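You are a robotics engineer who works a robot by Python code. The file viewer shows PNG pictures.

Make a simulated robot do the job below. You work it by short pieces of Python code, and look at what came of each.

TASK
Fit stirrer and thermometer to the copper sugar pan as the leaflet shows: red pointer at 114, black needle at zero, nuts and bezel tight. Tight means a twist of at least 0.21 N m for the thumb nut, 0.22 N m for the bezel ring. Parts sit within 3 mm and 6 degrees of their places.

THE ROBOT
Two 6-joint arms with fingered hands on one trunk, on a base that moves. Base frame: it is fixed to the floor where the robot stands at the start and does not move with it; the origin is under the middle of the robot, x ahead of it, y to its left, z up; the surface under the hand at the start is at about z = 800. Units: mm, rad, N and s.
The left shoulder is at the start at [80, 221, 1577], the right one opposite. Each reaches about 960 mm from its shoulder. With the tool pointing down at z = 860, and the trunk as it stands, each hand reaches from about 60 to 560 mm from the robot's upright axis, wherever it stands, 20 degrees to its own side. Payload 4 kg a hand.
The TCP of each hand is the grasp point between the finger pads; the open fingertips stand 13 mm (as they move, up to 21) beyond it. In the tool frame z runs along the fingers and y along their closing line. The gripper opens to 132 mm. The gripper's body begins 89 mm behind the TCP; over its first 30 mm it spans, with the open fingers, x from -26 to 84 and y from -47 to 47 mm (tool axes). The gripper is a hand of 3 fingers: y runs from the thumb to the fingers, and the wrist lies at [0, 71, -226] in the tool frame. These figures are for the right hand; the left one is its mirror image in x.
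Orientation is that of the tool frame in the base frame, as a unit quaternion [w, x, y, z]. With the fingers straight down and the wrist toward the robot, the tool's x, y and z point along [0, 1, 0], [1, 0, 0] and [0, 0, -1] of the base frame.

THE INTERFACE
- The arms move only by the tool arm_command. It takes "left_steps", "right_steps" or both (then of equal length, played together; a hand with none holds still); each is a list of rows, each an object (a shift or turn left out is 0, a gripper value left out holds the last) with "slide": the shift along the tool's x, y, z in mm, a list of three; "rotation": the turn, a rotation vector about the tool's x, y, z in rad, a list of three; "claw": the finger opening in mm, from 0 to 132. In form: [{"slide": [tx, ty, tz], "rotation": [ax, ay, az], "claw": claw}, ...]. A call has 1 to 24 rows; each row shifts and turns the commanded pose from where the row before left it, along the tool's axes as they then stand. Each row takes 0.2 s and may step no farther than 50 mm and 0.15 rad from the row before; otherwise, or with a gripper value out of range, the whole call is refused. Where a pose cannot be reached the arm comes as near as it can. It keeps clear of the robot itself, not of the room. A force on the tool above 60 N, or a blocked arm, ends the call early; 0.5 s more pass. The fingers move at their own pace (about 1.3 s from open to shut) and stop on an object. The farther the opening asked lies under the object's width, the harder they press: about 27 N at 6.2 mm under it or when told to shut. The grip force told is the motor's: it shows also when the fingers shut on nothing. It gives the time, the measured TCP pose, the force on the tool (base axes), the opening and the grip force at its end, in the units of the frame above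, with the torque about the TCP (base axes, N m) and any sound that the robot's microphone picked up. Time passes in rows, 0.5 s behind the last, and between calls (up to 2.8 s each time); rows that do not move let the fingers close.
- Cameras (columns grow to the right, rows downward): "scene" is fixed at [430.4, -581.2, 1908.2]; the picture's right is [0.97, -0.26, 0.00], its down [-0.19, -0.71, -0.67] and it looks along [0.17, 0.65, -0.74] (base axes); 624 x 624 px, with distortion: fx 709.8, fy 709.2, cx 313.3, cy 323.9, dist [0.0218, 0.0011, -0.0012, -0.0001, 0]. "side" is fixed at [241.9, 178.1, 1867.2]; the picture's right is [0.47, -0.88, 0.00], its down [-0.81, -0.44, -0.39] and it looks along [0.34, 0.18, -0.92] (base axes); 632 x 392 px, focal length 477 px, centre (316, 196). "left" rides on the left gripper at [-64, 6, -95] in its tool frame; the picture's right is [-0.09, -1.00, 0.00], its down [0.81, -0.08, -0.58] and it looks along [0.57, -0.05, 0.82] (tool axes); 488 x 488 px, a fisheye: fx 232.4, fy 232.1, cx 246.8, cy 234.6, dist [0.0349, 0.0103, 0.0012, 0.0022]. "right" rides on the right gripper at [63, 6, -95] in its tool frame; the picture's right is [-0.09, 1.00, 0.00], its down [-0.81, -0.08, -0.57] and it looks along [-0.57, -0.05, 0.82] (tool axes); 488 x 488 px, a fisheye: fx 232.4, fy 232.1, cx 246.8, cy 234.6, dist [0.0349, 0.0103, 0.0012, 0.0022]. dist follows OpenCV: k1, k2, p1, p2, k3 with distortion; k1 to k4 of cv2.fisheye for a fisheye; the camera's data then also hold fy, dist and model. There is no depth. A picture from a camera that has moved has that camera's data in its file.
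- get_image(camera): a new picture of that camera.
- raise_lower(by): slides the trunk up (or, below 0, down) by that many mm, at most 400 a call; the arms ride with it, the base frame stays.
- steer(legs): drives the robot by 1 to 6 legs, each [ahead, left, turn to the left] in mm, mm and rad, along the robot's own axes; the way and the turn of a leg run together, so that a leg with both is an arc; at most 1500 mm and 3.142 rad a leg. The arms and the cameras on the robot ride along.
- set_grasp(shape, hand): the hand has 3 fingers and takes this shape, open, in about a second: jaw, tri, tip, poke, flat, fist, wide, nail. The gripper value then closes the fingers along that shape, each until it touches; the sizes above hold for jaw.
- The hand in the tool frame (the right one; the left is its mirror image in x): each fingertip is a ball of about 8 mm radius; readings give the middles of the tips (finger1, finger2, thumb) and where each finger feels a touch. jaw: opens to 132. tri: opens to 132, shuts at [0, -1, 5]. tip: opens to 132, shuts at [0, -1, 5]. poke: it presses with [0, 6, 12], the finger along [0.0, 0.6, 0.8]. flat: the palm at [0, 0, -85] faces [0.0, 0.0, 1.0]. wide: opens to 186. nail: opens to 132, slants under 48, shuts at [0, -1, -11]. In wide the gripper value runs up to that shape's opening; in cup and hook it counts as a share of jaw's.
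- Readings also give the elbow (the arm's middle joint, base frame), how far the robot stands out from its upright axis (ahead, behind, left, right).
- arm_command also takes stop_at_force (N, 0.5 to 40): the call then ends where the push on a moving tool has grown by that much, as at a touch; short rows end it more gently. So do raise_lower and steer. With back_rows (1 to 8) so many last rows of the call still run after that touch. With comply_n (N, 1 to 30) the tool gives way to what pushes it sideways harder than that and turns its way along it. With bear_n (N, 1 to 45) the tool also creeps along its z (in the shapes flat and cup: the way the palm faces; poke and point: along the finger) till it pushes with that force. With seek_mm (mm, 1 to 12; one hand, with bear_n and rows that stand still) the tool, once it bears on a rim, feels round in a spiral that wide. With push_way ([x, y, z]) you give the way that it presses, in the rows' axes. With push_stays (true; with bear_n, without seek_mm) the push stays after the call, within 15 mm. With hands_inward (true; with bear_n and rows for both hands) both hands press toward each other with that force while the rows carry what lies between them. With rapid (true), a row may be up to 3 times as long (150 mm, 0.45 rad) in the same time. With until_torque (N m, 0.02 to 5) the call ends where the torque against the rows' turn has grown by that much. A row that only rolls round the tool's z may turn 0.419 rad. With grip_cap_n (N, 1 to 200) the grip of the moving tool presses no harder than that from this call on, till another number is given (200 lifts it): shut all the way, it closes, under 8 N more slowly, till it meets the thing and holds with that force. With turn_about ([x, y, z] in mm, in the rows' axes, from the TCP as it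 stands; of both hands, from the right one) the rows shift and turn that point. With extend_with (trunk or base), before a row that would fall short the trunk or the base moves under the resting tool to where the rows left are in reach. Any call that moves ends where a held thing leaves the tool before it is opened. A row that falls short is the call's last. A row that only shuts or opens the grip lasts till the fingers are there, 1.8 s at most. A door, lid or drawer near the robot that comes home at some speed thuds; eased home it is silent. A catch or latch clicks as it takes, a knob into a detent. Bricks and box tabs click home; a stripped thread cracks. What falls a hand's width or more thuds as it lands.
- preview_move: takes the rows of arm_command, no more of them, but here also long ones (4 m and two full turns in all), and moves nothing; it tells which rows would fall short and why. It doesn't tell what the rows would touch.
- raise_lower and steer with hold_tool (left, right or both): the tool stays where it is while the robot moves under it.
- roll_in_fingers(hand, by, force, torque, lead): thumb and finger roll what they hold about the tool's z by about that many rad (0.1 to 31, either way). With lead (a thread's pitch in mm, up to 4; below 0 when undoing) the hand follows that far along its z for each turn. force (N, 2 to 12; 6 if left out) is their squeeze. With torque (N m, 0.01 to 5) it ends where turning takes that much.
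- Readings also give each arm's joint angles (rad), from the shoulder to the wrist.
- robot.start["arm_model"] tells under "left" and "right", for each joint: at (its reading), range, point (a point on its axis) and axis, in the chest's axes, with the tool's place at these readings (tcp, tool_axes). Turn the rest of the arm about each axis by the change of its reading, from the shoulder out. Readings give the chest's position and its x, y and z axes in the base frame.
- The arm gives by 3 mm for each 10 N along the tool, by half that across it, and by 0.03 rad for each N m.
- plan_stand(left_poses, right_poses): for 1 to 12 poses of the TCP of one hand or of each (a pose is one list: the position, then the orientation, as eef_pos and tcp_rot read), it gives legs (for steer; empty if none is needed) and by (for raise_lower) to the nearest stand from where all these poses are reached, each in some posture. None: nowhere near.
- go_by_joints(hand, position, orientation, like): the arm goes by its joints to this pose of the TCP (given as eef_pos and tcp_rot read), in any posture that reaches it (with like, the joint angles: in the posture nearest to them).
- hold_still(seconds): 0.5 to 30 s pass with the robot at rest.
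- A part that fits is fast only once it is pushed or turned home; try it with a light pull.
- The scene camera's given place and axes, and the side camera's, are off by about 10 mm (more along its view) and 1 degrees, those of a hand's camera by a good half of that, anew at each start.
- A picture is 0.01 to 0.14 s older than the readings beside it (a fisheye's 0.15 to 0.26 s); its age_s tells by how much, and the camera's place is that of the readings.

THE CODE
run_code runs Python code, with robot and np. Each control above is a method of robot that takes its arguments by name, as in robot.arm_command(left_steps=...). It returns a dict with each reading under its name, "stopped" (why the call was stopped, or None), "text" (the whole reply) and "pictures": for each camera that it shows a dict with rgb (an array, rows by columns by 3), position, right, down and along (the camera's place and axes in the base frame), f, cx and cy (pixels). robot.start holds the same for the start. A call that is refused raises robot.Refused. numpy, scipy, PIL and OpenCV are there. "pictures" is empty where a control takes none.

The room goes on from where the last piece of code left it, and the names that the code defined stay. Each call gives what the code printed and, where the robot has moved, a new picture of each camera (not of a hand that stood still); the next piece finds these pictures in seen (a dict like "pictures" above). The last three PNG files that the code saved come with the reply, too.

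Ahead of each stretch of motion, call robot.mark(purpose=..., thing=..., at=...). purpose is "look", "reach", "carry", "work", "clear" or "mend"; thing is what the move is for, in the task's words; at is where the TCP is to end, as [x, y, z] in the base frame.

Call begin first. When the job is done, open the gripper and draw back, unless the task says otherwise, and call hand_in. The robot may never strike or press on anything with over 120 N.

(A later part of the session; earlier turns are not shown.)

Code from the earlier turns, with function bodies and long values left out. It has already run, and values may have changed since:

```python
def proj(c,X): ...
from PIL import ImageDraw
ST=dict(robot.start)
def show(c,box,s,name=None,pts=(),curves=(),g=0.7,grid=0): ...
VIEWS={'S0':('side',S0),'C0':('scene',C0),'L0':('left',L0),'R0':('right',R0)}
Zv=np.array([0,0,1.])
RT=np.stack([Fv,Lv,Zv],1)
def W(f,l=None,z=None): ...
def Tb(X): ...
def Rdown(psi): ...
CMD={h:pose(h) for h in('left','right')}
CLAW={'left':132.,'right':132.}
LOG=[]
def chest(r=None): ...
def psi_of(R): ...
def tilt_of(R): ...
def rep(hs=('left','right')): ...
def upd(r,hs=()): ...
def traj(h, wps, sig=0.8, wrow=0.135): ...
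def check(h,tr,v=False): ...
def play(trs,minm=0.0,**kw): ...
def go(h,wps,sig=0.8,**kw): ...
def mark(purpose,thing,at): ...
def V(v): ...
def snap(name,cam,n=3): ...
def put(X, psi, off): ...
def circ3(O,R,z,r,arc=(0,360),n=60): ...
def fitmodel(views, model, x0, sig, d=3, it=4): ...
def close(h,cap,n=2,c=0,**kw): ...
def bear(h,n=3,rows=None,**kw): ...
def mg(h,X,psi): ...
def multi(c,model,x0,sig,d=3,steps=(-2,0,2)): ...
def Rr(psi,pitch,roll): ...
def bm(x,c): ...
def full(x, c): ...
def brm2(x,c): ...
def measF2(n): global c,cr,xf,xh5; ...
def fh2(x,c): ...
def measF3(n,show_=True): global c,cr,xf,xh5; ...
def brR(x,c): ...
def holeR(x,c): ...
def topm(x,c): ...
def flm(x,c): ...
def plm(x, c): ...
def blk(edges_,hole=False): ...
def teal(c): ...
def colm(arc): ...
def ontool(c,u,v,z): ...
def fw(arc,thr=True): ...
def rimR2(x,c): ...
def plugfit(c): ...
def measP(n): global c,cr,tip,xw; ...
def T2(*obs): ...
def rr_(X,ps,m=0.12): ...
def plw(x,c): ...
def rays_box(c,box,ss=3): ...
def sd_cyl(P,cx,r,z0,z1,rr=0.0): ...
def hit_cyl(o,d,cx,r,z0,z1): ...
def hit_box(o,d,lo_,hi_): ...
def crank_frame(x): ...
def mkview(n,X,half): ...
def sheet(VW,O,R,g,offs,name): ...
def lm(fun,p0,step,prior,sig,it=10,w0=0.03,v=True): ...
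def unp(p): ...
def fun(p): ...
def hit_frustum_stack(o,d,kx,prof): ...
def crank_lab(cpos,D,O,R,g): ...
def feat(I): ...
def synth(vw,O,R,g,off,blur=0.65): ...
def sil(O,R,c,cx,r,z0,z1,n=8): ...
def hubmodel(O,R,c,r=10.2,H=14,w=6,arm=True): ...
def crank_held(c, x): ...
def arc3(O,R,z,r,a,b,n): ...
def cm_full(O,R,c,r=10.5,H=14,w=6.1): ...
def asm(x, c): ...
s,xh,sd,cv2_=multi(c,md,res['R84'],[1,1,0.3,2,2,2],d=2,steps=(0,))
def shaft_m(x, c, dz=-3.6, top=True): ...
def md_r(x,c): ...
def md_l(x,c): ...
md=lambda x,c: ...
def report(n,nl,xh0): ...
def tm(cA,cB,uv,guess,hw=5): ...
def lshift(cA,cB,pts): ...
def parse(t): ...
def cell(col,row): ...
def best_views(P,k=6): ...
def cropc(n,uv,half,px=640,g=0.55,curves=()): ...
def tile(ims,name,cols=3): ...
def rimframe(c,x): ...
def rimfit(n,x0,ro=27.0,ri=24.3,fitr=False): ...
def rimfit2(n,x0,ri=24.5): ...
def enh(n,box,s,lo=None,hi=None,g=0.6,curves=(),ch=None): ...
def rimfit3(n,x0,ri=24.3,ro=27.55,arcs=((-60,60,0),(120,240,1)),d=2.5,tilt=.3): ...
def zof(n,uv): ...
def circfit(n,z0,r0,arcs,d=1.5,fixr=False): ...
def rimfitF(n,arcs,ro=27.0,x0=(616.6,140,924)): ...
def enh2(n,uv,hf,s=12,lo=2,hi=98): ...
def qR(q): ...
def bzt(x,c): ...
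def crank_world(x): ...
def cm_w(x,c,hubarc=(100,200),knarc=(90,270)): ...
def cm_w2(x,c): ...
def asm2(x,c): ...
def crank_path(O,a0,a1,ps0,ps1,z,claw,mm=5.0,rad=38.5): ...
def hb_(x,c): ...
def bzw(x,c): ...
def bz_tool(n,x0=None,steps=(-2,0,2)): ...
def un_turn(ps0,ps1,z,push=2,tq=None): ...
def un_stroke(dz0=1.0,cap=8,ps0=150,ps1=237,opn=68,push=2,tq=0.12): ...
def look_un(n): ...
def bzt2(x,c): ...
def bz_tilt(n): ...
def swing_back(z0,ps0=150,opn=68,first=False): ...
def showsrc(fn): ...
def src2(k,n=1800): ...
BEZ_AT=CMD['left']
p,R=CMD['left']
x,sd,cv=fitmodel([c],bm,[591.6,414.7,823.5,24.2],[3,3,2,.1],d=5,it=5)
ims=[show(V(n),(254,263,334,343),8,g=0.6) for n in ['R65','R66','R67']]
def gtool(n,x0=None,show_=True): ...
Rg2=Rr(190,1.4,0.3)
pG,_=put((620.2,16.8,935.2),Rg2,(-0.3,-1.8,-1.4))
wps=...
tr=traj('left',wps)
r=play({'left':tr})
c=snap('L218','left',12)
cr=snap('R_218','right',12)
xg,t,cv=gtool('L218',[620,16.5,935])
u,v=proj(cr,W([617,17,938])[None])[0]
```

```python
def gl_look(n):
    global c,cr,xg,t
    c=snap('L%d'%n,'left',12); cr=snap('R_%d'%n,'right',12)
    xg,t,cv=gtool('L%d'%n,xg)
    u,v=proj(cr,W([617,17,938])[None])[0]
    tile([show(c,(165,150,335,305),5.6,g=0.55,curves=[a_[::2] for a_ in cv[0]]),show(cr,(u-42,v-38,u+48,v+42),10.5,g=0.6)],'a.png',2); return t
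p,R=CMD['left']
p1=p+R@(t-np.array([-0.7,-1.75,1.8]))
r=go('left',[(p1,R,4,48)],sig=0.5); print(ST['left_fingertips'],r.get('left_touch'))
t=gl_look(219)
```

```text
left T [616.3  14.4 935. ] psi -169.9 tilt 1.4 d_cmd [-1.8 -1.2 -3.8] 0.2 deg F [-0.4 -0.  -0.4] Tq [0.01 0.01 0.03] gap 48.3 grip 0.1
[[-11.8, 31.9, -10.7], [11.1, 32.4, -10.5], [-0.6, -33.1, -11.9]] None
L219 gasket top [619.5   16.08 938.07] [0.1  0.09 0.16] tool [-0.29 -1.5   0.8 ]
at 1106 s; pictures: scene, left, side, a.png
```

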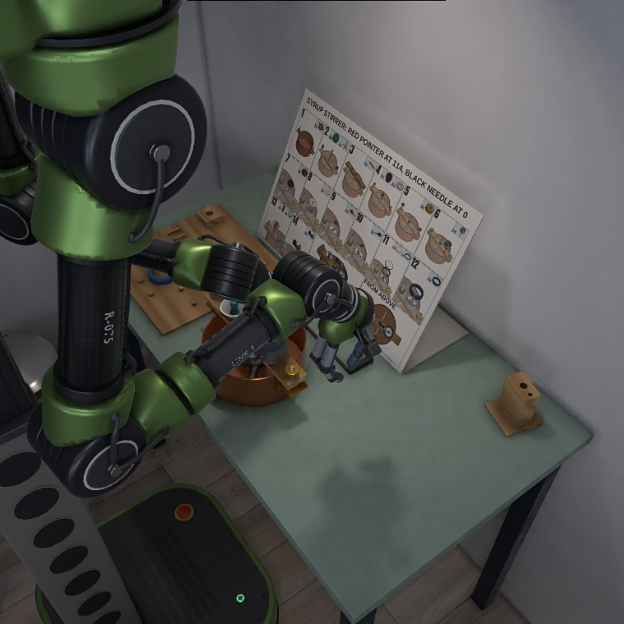

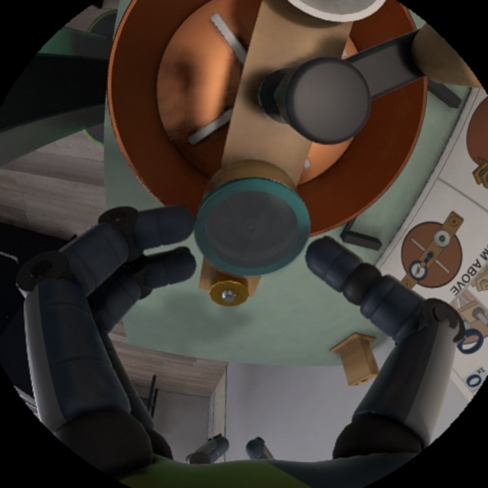

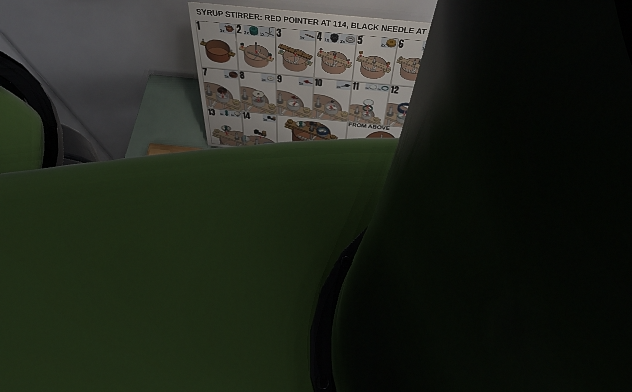

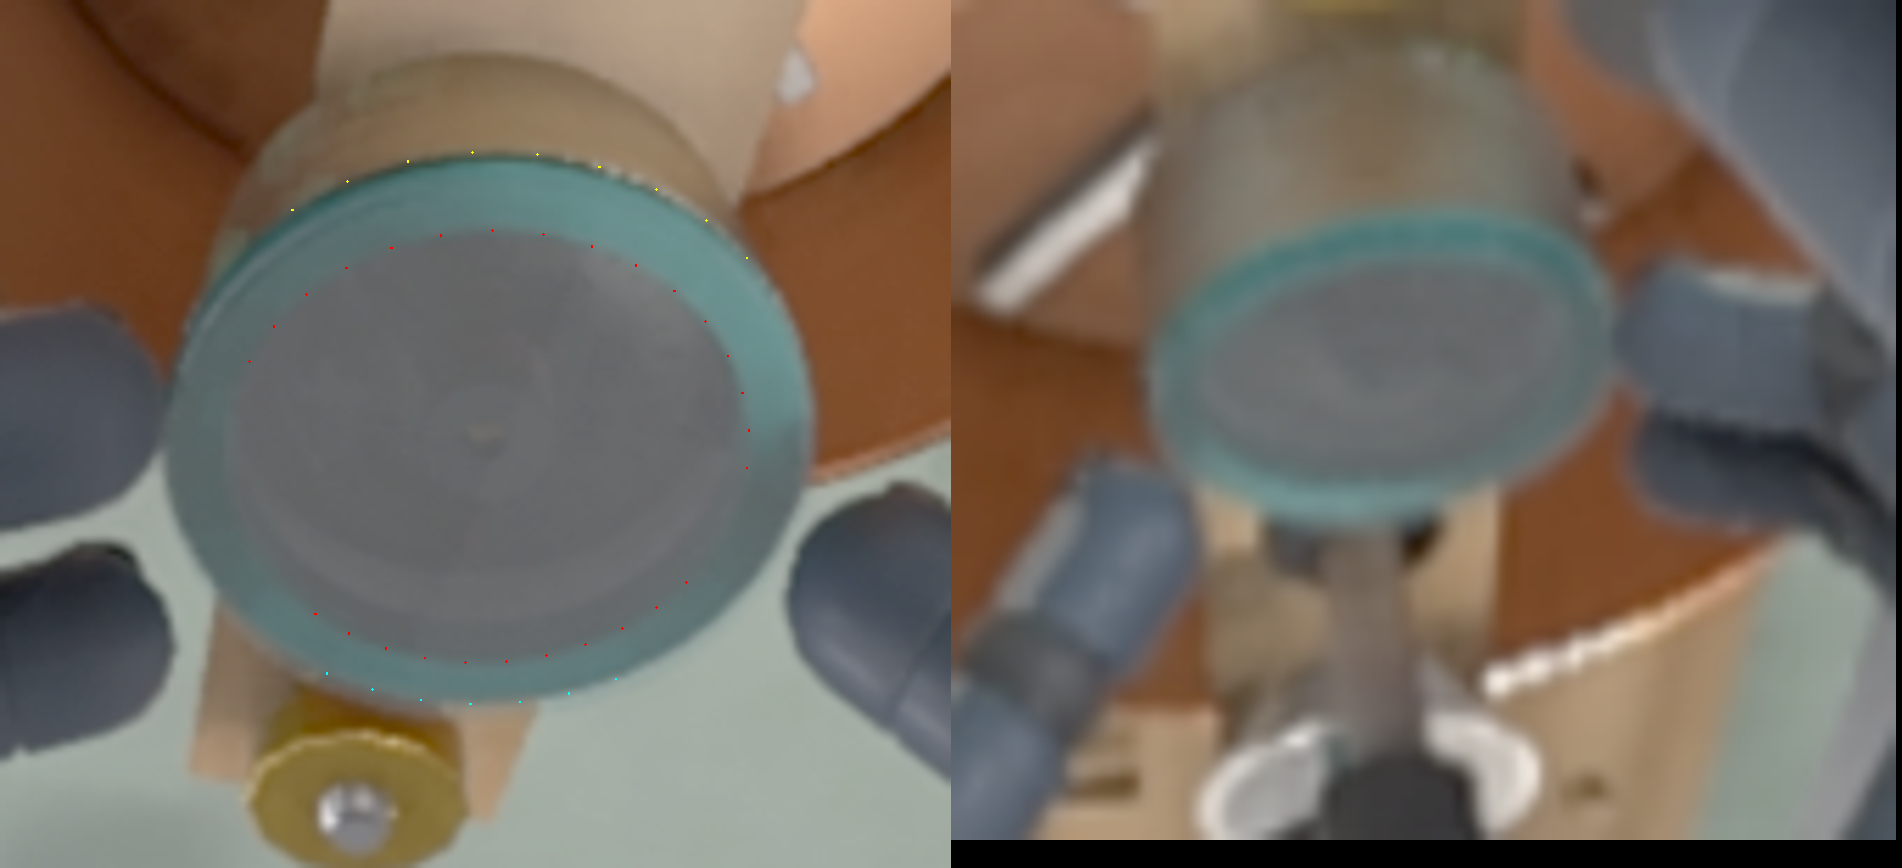

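```python
p,R=CMD['left']
r=go('left',[(p+R@np.array([0.4,0.2,2.5]),R,1.0,48)],sig=0.3,stop_at_force=2.5); print(ST['left_fingertips'],r.get('left_touch'))
t=gl_look(220)
tile([show(V(n),(165,150,335,305),5.6,g=0.55) for n in ('L132','L220')],'b.png',2)
```

```text
left T [617.5  15.7 933.4] psi -169.9 tilt 1.3 d_cmd [-0.5  0.6 -2.9] 0.2 deg F [-0.  -0.5 -0.7] Tq [0.01 0.04 0.  ] gap 48.3 grip 0.0
[[-11.8, 31.9, -10.7], [11.1, 32.4, -10.5], [-0.6, -33.1, -11.9]] None
L220 gasket top [619.23  16.7  937.81] [0.09 0.09 0.16] tool [-1.35 -1.53 -1.45]
at 1107 s; pictures: scene, side, a.png, b.png
```

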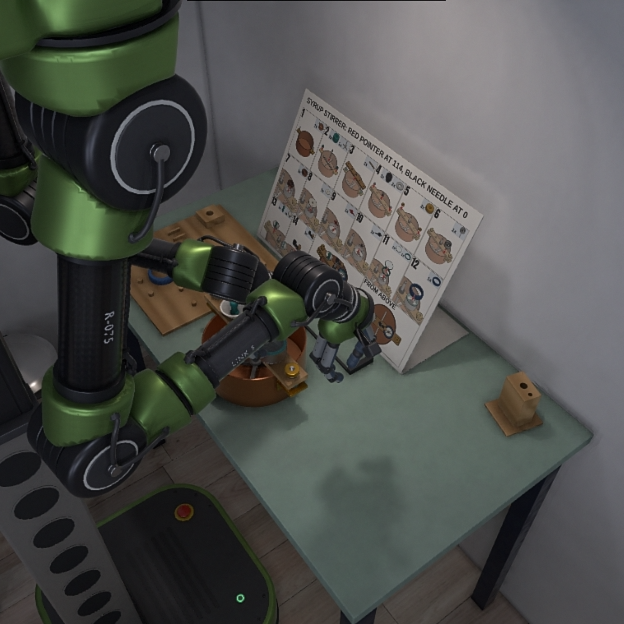

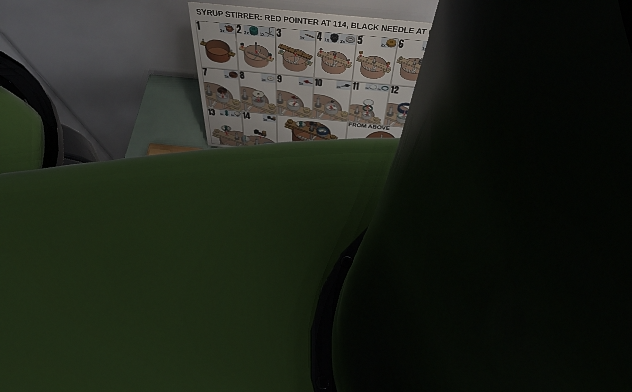

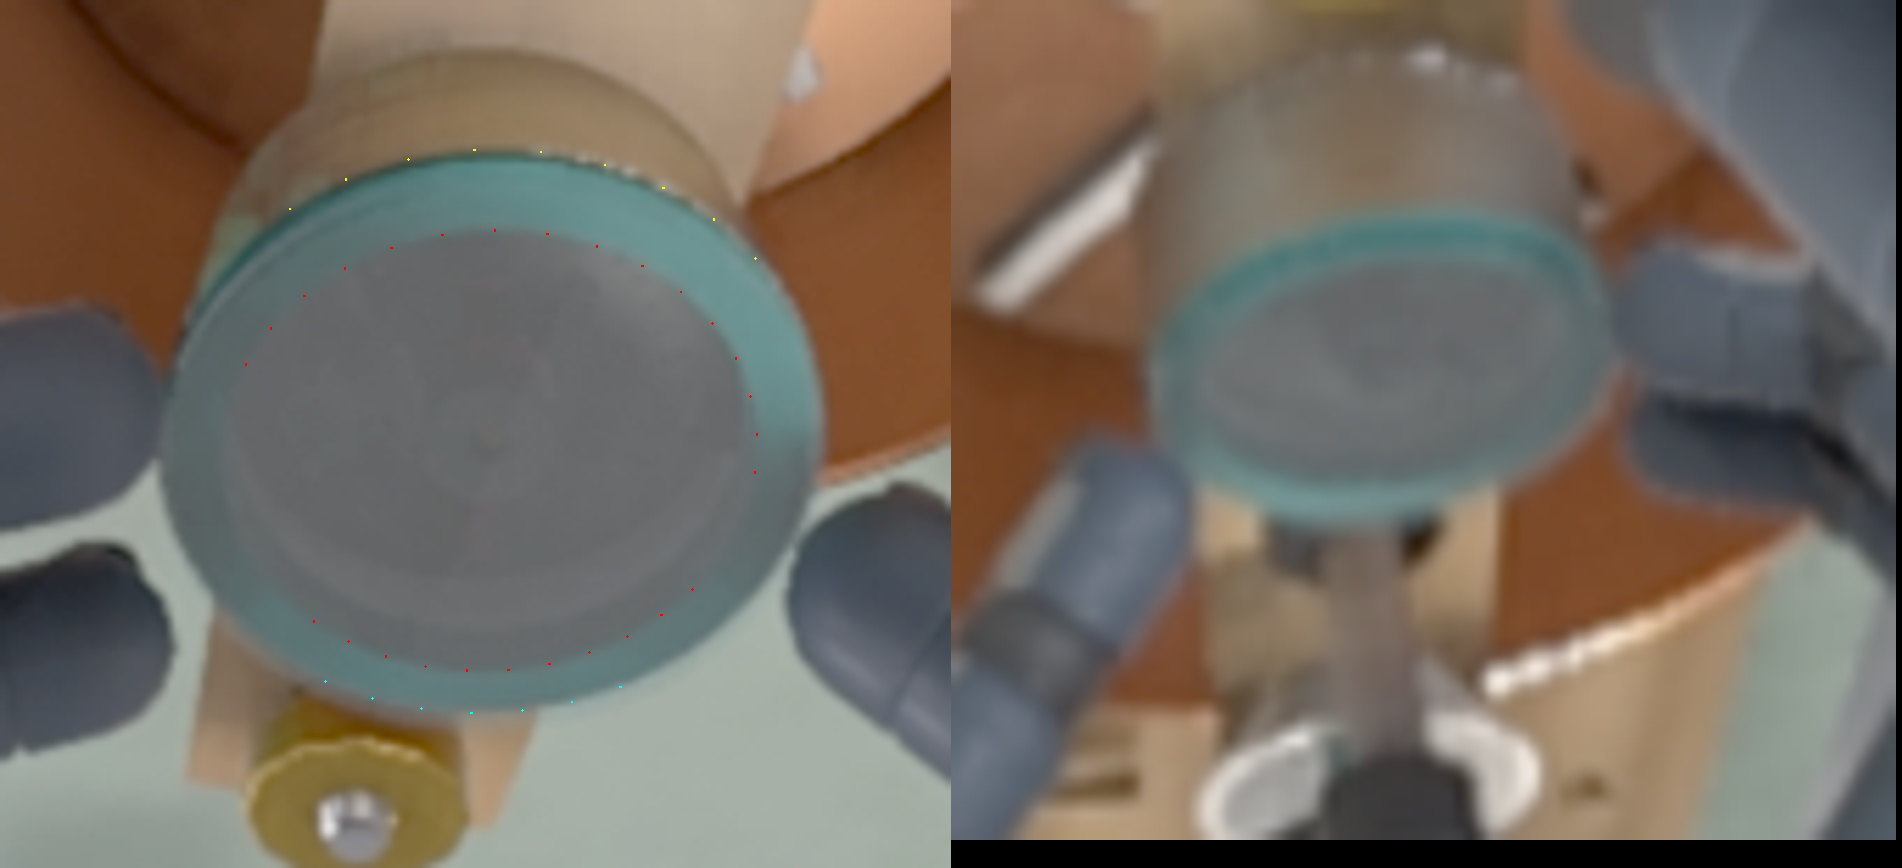

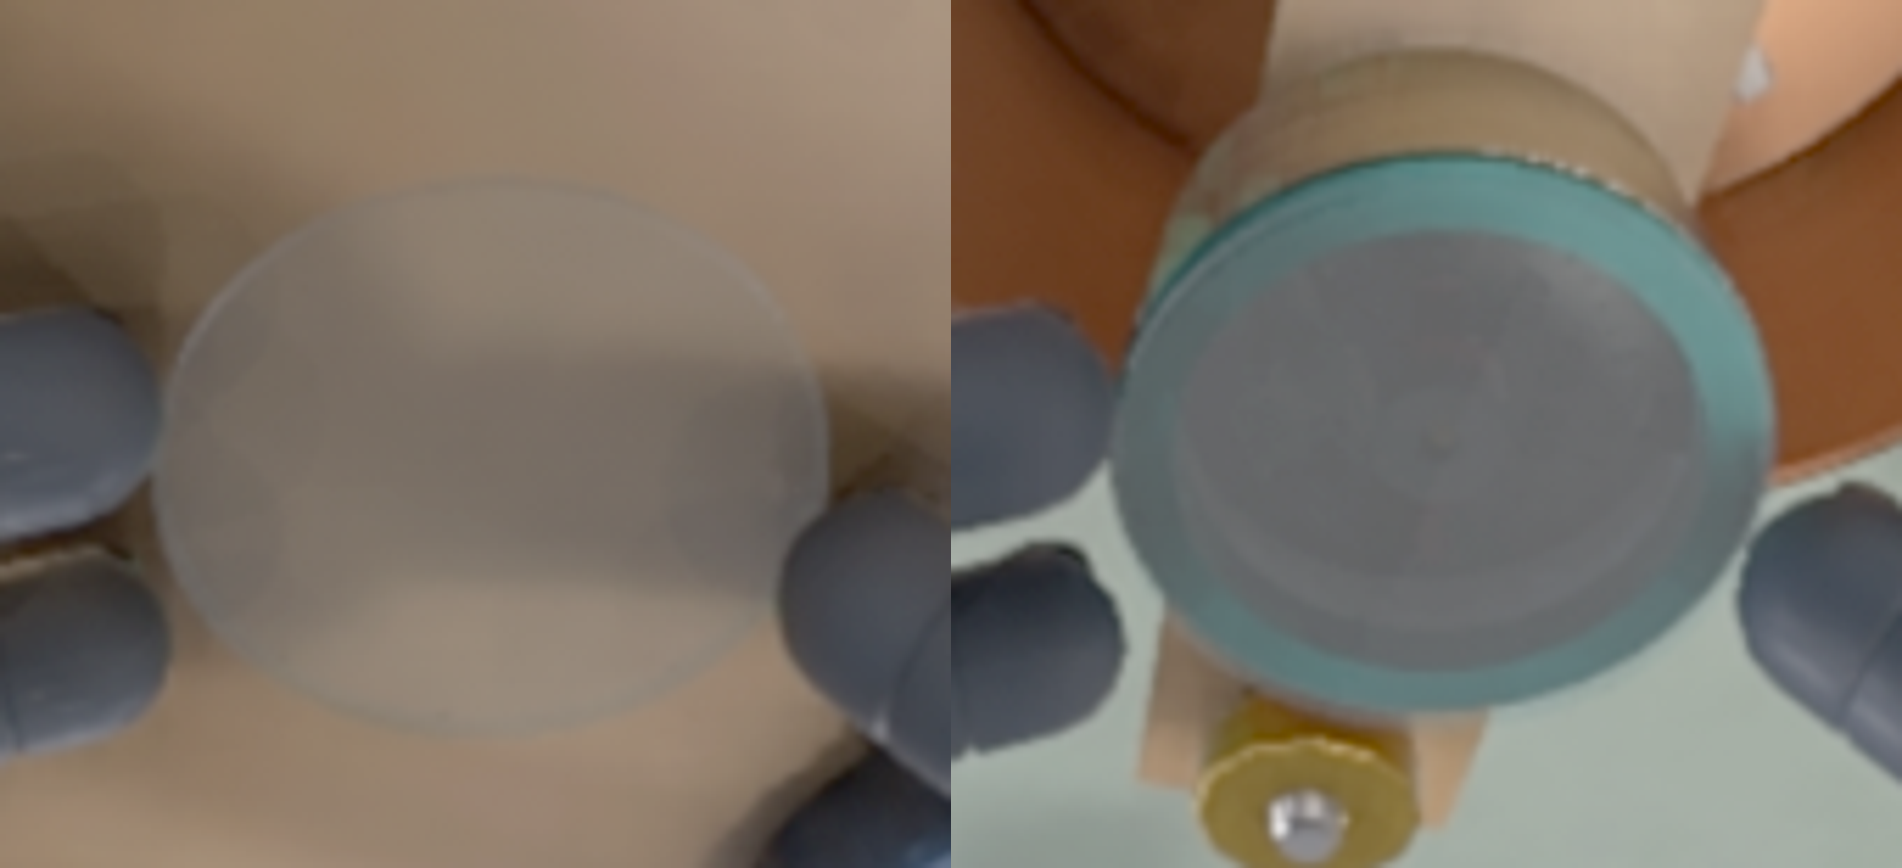

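```python
r=close('left',5,n=1)
t=gl_look(221)
if 37<ST['left_finger_gap']<44:
    p,R=CMD['left']; GL_AT=(p.copy(),R.copy())
    r=go('left',[(p+Zv*5,R,1.3,0)],sig=0.3); print(ST['left_fingertips'],r.get('left_touch'))
    c=snap('L222','left',12); cr=snap('R_222','right',12); u,v=proj(cr,W([617,17,938])[None])[0]
    tile([show(c,(165,150,335,305),5.6,g=0.55),show(cr,(u-42,v-38,u+48,v+42),10.5,g=0.6)],'b.png',2)
```

```text
left T [617.4  16.  933.4] psi -169.9 tilt 1.3 d_cmd [-0.6  0.9 -2.9] 0.2 deg F [-0.4 -0.3  0.6] Tq [-0.   -0.03  0.  ] gap 41.2 grip 4.9
[[-11.8, 28.8, -11.5], [12.2, 29.3, -11.1], [-0.4, -28.9, -11.6]] [[-7.5, 25.1, -4.3], [7.0, 25.0, -2.8], [0.5, -28.4, -1.8]]
L221 gasket top [619.45  16.38 938.18] [0.08 0.09 0.14] tool [-0.98 -1.7  -1.82]
left T [616.8  14.9 938.2] psi -169.9 tilt 1.3 d_cmd [-1.2 -0.2 -3.1] 0.2 deg F [-0.   1.  -0.7] Tq [ 0.02  0.01 -0.01] gap 41.4 grip 4.9
[[-11.8, 28.8, -11.5], [12.2, 29.3, -11.1], [-0.4, -28.9, -11.6]] [[-6.8, 24.4, -3.2], [6.9, 25.0, -2.4], [0.8, -29.3, -2.2]]
at 1110 s; pictures: scene, left, side, a.png, b.png
```

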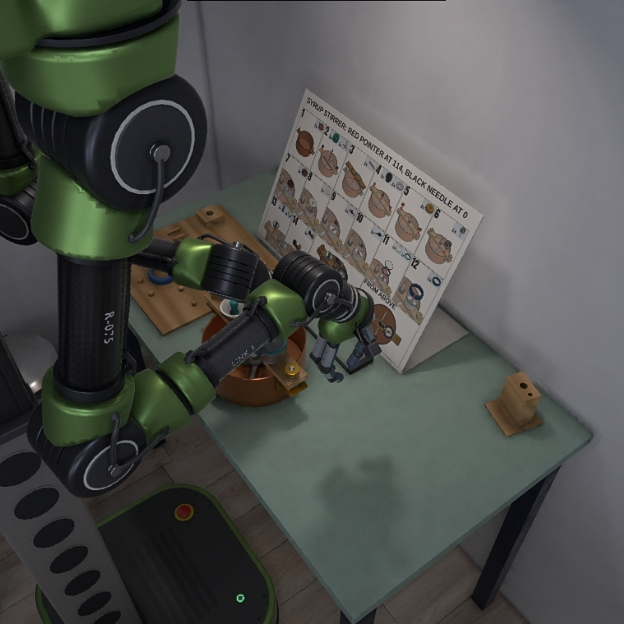

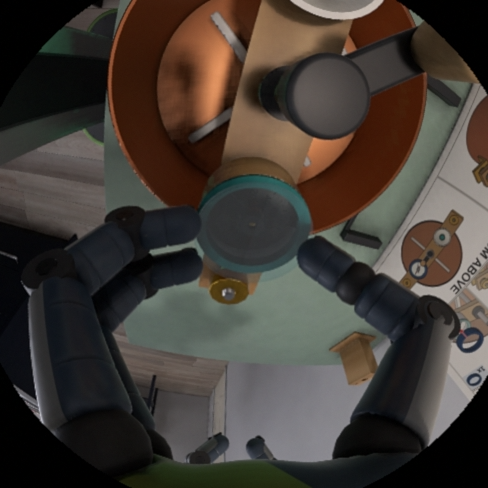

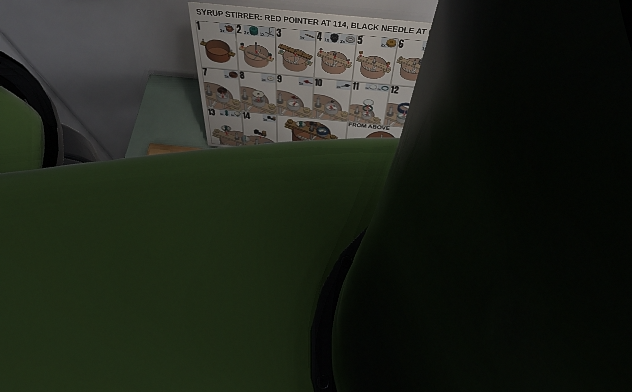

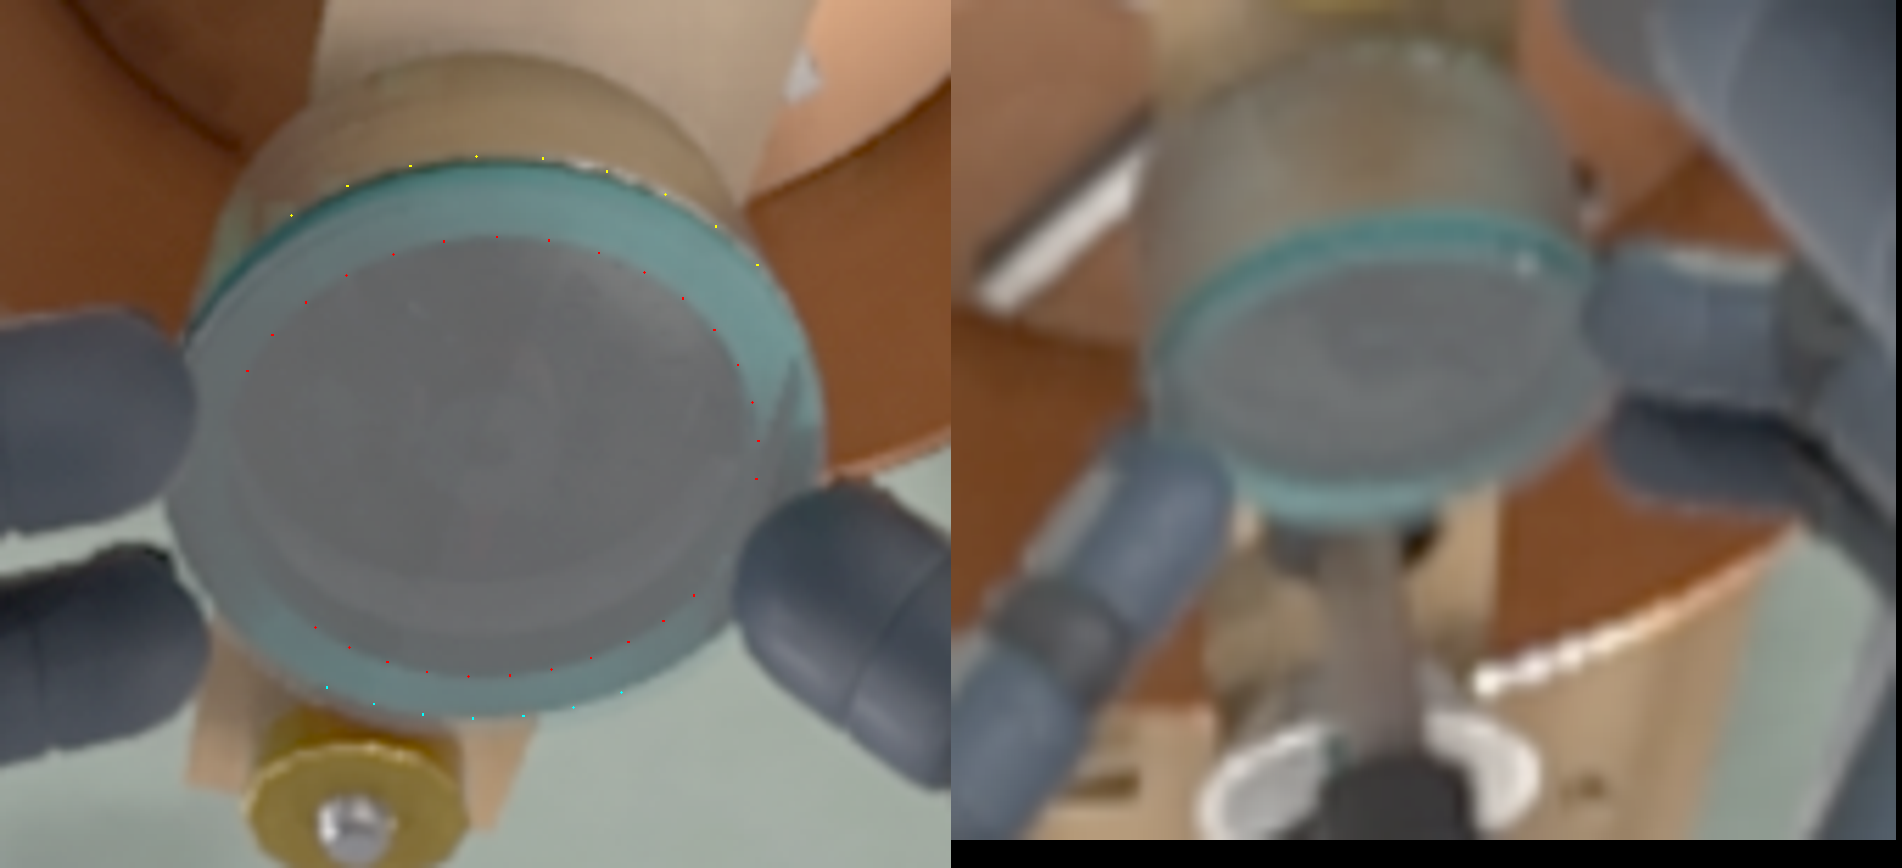

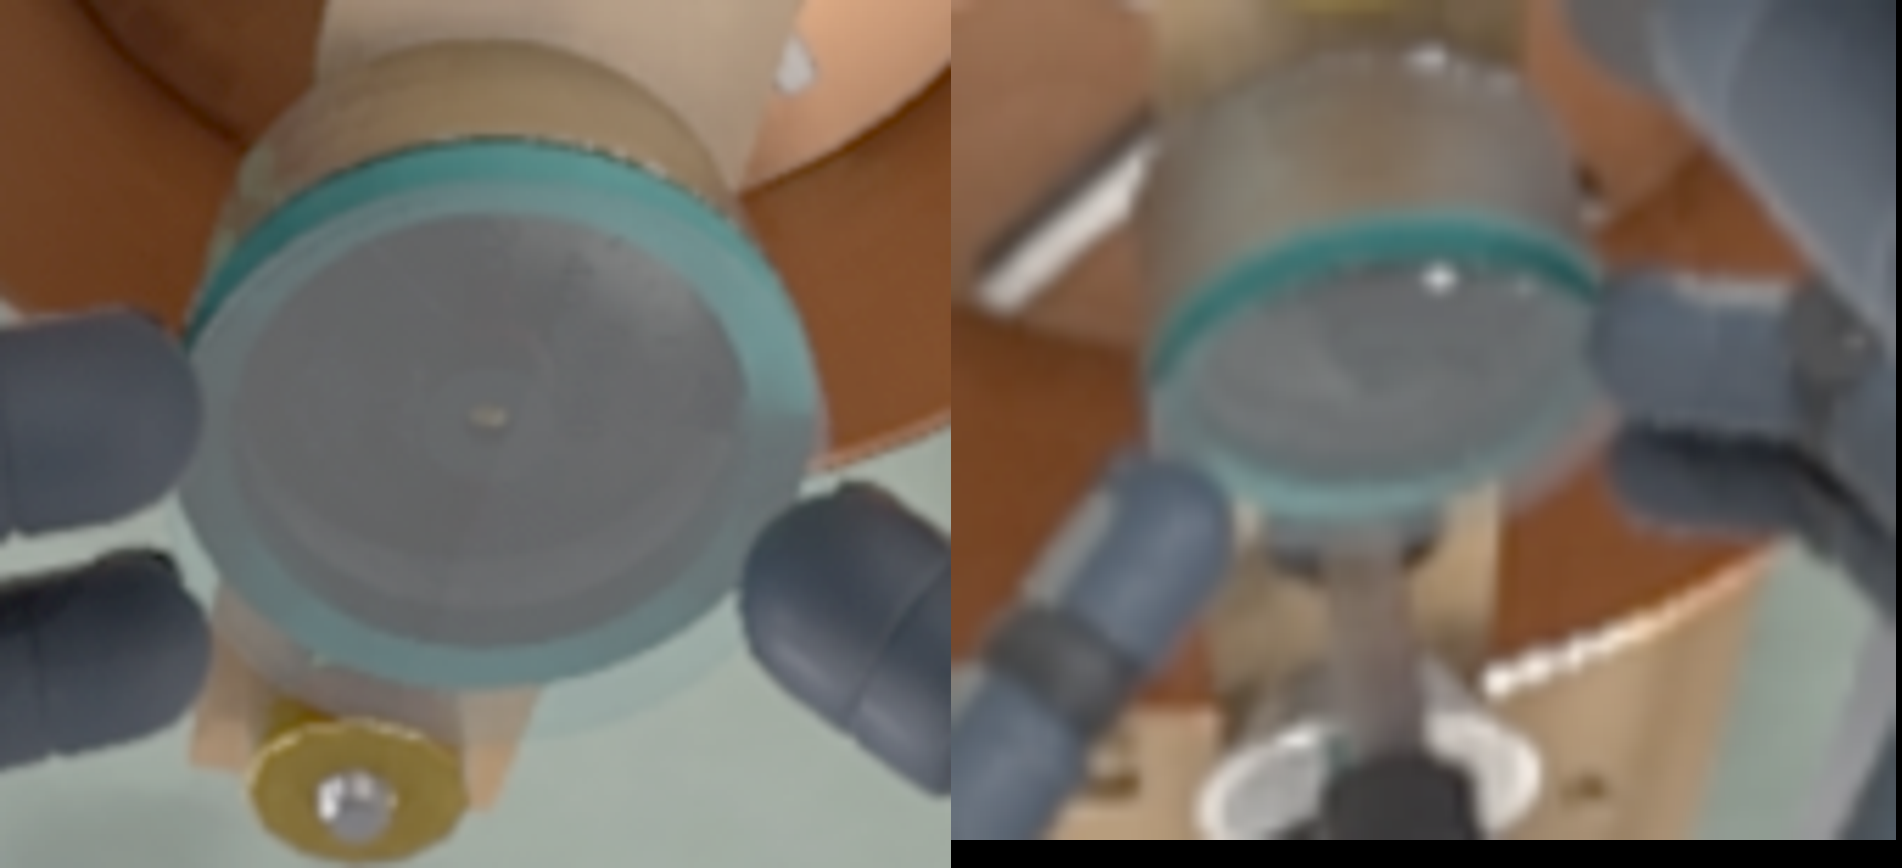

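```python
p,R=CMD['left']
PARK=(W(545,250,985),Rr(205,1.4,0.3))
trl=traj('left',[(p+Zv*14,R,6,0),(p+W(-8,8,52),R,16,0),(W(580,110,1000),Rr(197,1.4,0.3),26,0),(PARK[0],PARK[1],26,0)])
print(len(trl),check('left',trl))
mark('mend','glass',PARK[0])
r=play({'left':trl}); print(ST['left_fingertips'],r.get('left_touch'))
r=upd(robot.set_grasp(shape='poke',hand='right')); print(r['text'][:1500])
c=snap('L223','left',4); cr=snap('R_223','right',16); u,v=proj(cr,W([617,17,930])[None])[0]
tile([show(cr,(0,0,488,488),1.9,g=0.6),show(cr,(u-38,v-38,u+38,v+38),12,g=0.6)],'a.png',2)
```

```text
16 0.3726625897844804
left T [543.7 248.3 980.9] psi -155.3 tilt 1.7 d_cmd [-1.3 -1.7 -4.1] 0.4 deg F [ 0.5 -0.3 -0.1] Tq [-0.02 -0.01  0.03] gap 41.4 grip 4.7
[[-11.8, 28.8, -11.5], [12.2, 29.3, -11.1], [-0.4, -28.9, -11.6]] [[-7.6, 24.9, -3.4], [6.3, 24.6, -3.0], [0.0, -28.9, -2.5]]
clock: 1115.0
left_eef_pos: [411.1, 434.0, 980.7]
left_tcp_rot: [-0.013, 0.93, -0.368, 0.008]
left_wrist_force: [-0.7, 0.7, 0.2]
left_wrist_torque: [-0.02, -0.01, 0.0]
left_finger_gap: 41.4
left_grip_force: 5.0
left_shape: nail
left_fingertips: [[-11.8, 28.8, -11.5], [12.2, 29.3, -11.1], [-0.4, -28.9, -11.6]]
left_touch: [[-7.8, 24.5, -3.3], [7.3, 25.3, -2.7], [0.1, -28.9, -1.3]]
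left_joint angles: [-0.361, -0.705, 0.0, 2.185, -0.599, -1.012, -2.138]
left_elbow: [18.9, 371.2, 1274.0]
right_eef_pos: [656.7, 103.3, 1013.1]
right_tcp_rot: [-0.002, 0.819, -0.574, -0.001]
right_wrist_force: [-0.5, -0.5, -0.7]
right_wrist_torque: [0.01, 0.04, -0.01]
right_finger_gap: 0.0
right_grip_force: 0.2
right_shape: poke
right_fingertips: [[11.8, 13.9, -21.0], [-12.1, 14.1, -21.8], [-0.7, 26.0, -13.0]]
right_joint angles: [-0.143, -0.421, 0.0, 2.136, -0.126, -1.026, -2.943]
right_elbow: [292.7, -93.0, 1227.1]
trunk travel left (down, up): [-836.0, 4.0]
robot x, y, heading: [240.6, 142.5, 0.369]
stands out: [421.0, 290.0, 364.0, 302.0]
chest position: [239.8, 142.6, 1583.3]
chest axes: [[0.9305, 0.3664, -0.0002], [-0.3664, 0.9305, -0.0002], [0.0001, 0.0003, 1.0]]
at 1115 s; pictures: scene, right, left, side, a.png
```

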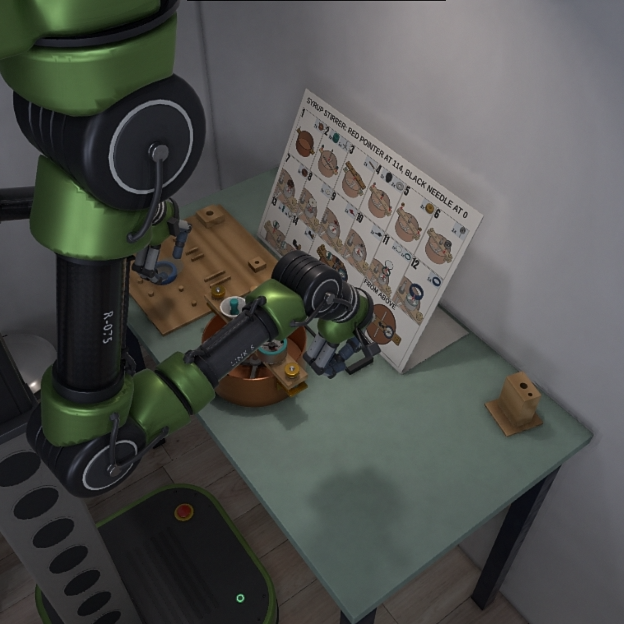

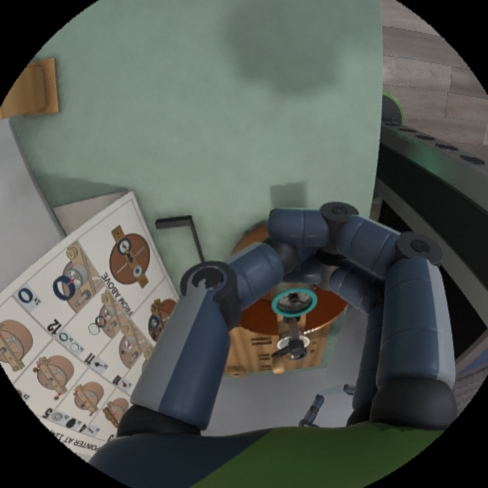

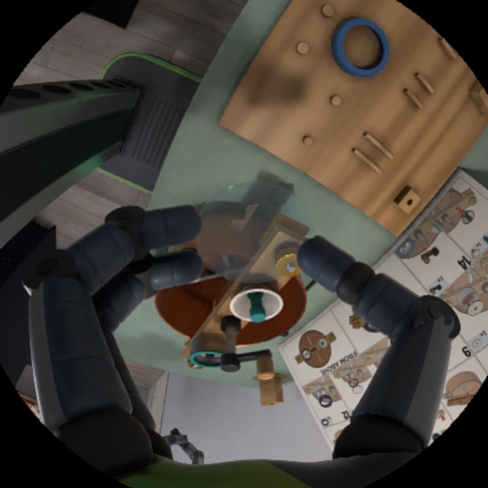

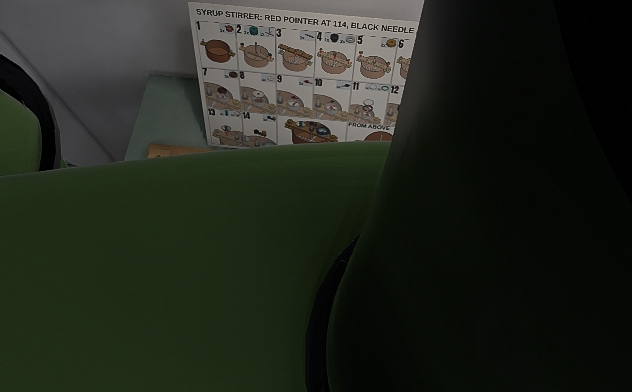

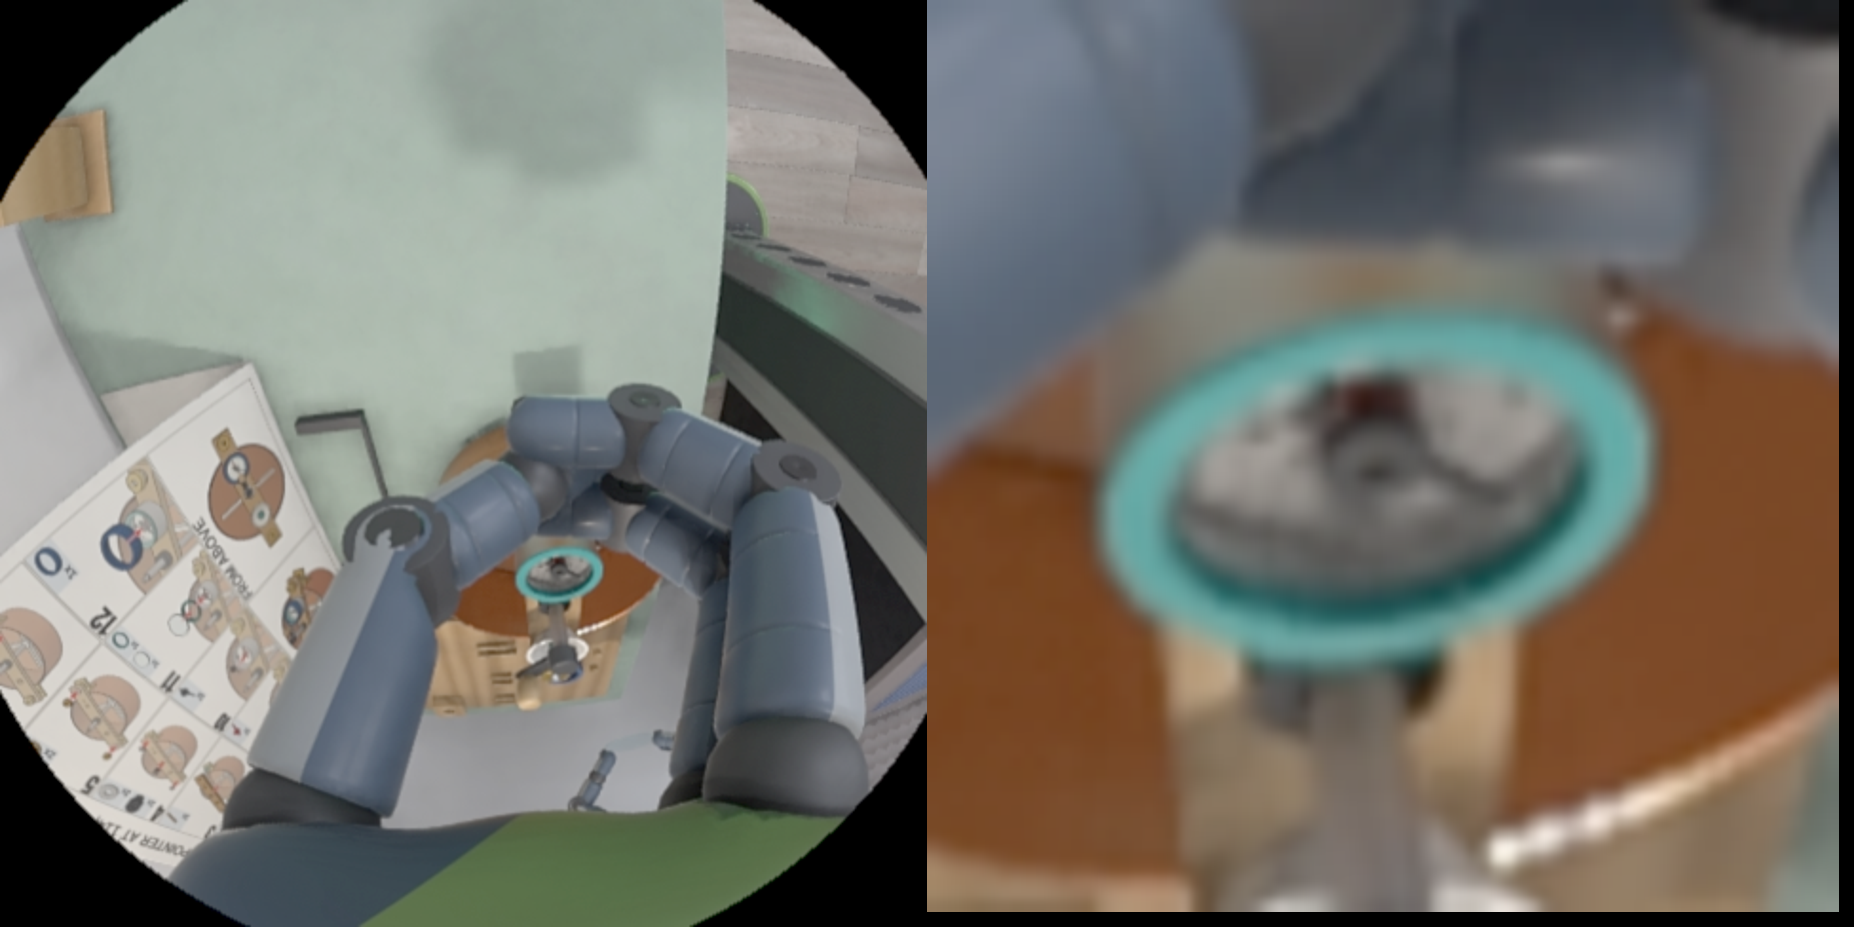

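```python
r=upd(robot.hold_still(seconds=0.5))
print({k:r.get(k) for k in r if k.startswith('right')})
cr=snap('R_224','right',8); p,R=cr['tool']
pts=[p+R@np.array(x) for x in [(0,6,12),(0,1.2,5.6),(0,0,0)]]+[p+R@np.array(x) for x in r['right_fingertips']]
uv=proj(cr,np.array(pts)); print(uv.round(1))
im=show(cr,(150,150,450,400),5,g=0.6); d=ImageDraw.Draw(im)
for (u,v),nm in zip(uv,['press','ctr','tcp','f1','f2','th']):
    x,y=(u-150+.5)*5,(v-150+.5)*5; d.ellipse([x-4,y-4,x+4,y+4],fill='red'); d.text((x+6,y),nm,fill='yellow')
im.save('a.png')
print([(l['clock'],l['right_shape'],l['right_fingertips']) for l in LOG if l.get('right_shape')=='poke'][:5],[(l['clock'],l['left_shape'],l['left_fingertips']) for l in LOG if l.get('left_shape')=='poke'][:5])
```

```text
{'right_eef_pos': [656.7, 103.3, 1013.1], 'right_tcp_rot': [-0.002, 0.819, -0.574, -0.001], 'right_wrist_force': [0.4, -0.7, -0.5], 'right_mean force': [0.05, -0.05, 0.1], 'right_wrist_torque': [0.01, -0.02, 0.0], 'right_finger_gap': 0.0, 'right_grip_force': 0.0, 'right_shape': 'poke', 'right_fingertips': [[12.8, 14.2, -22.4], [-12.4, 14.1, -22.3], [0.0, 26.3, -14.0]], 'right_joint angles': [-0.143, -0.421, 0.0, 2.136, -0.126, -1.026, -2.943], 'right_elbow': [292.7, -93.0, 1227.1]}
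[[270.  216.5]
 [261.9 223.5]
 [260.  229.7]
 [296.9 232.5]
 [294.  277.1]
 [318.4 243. ]]
[(1115.0, 'poke', [[11.8, 13.9, -21.0], [-12.1, 14.1, -21.8], [-0.7, 26.0, -13.0]]), (1115.5, 'poke', [[12.8, 14.2, -22.4], [-12.4, 14.1, -22.3], [0.0, 26.3, -14.0]])] []
at 1115 s; pictures: scene, side, a.png
```

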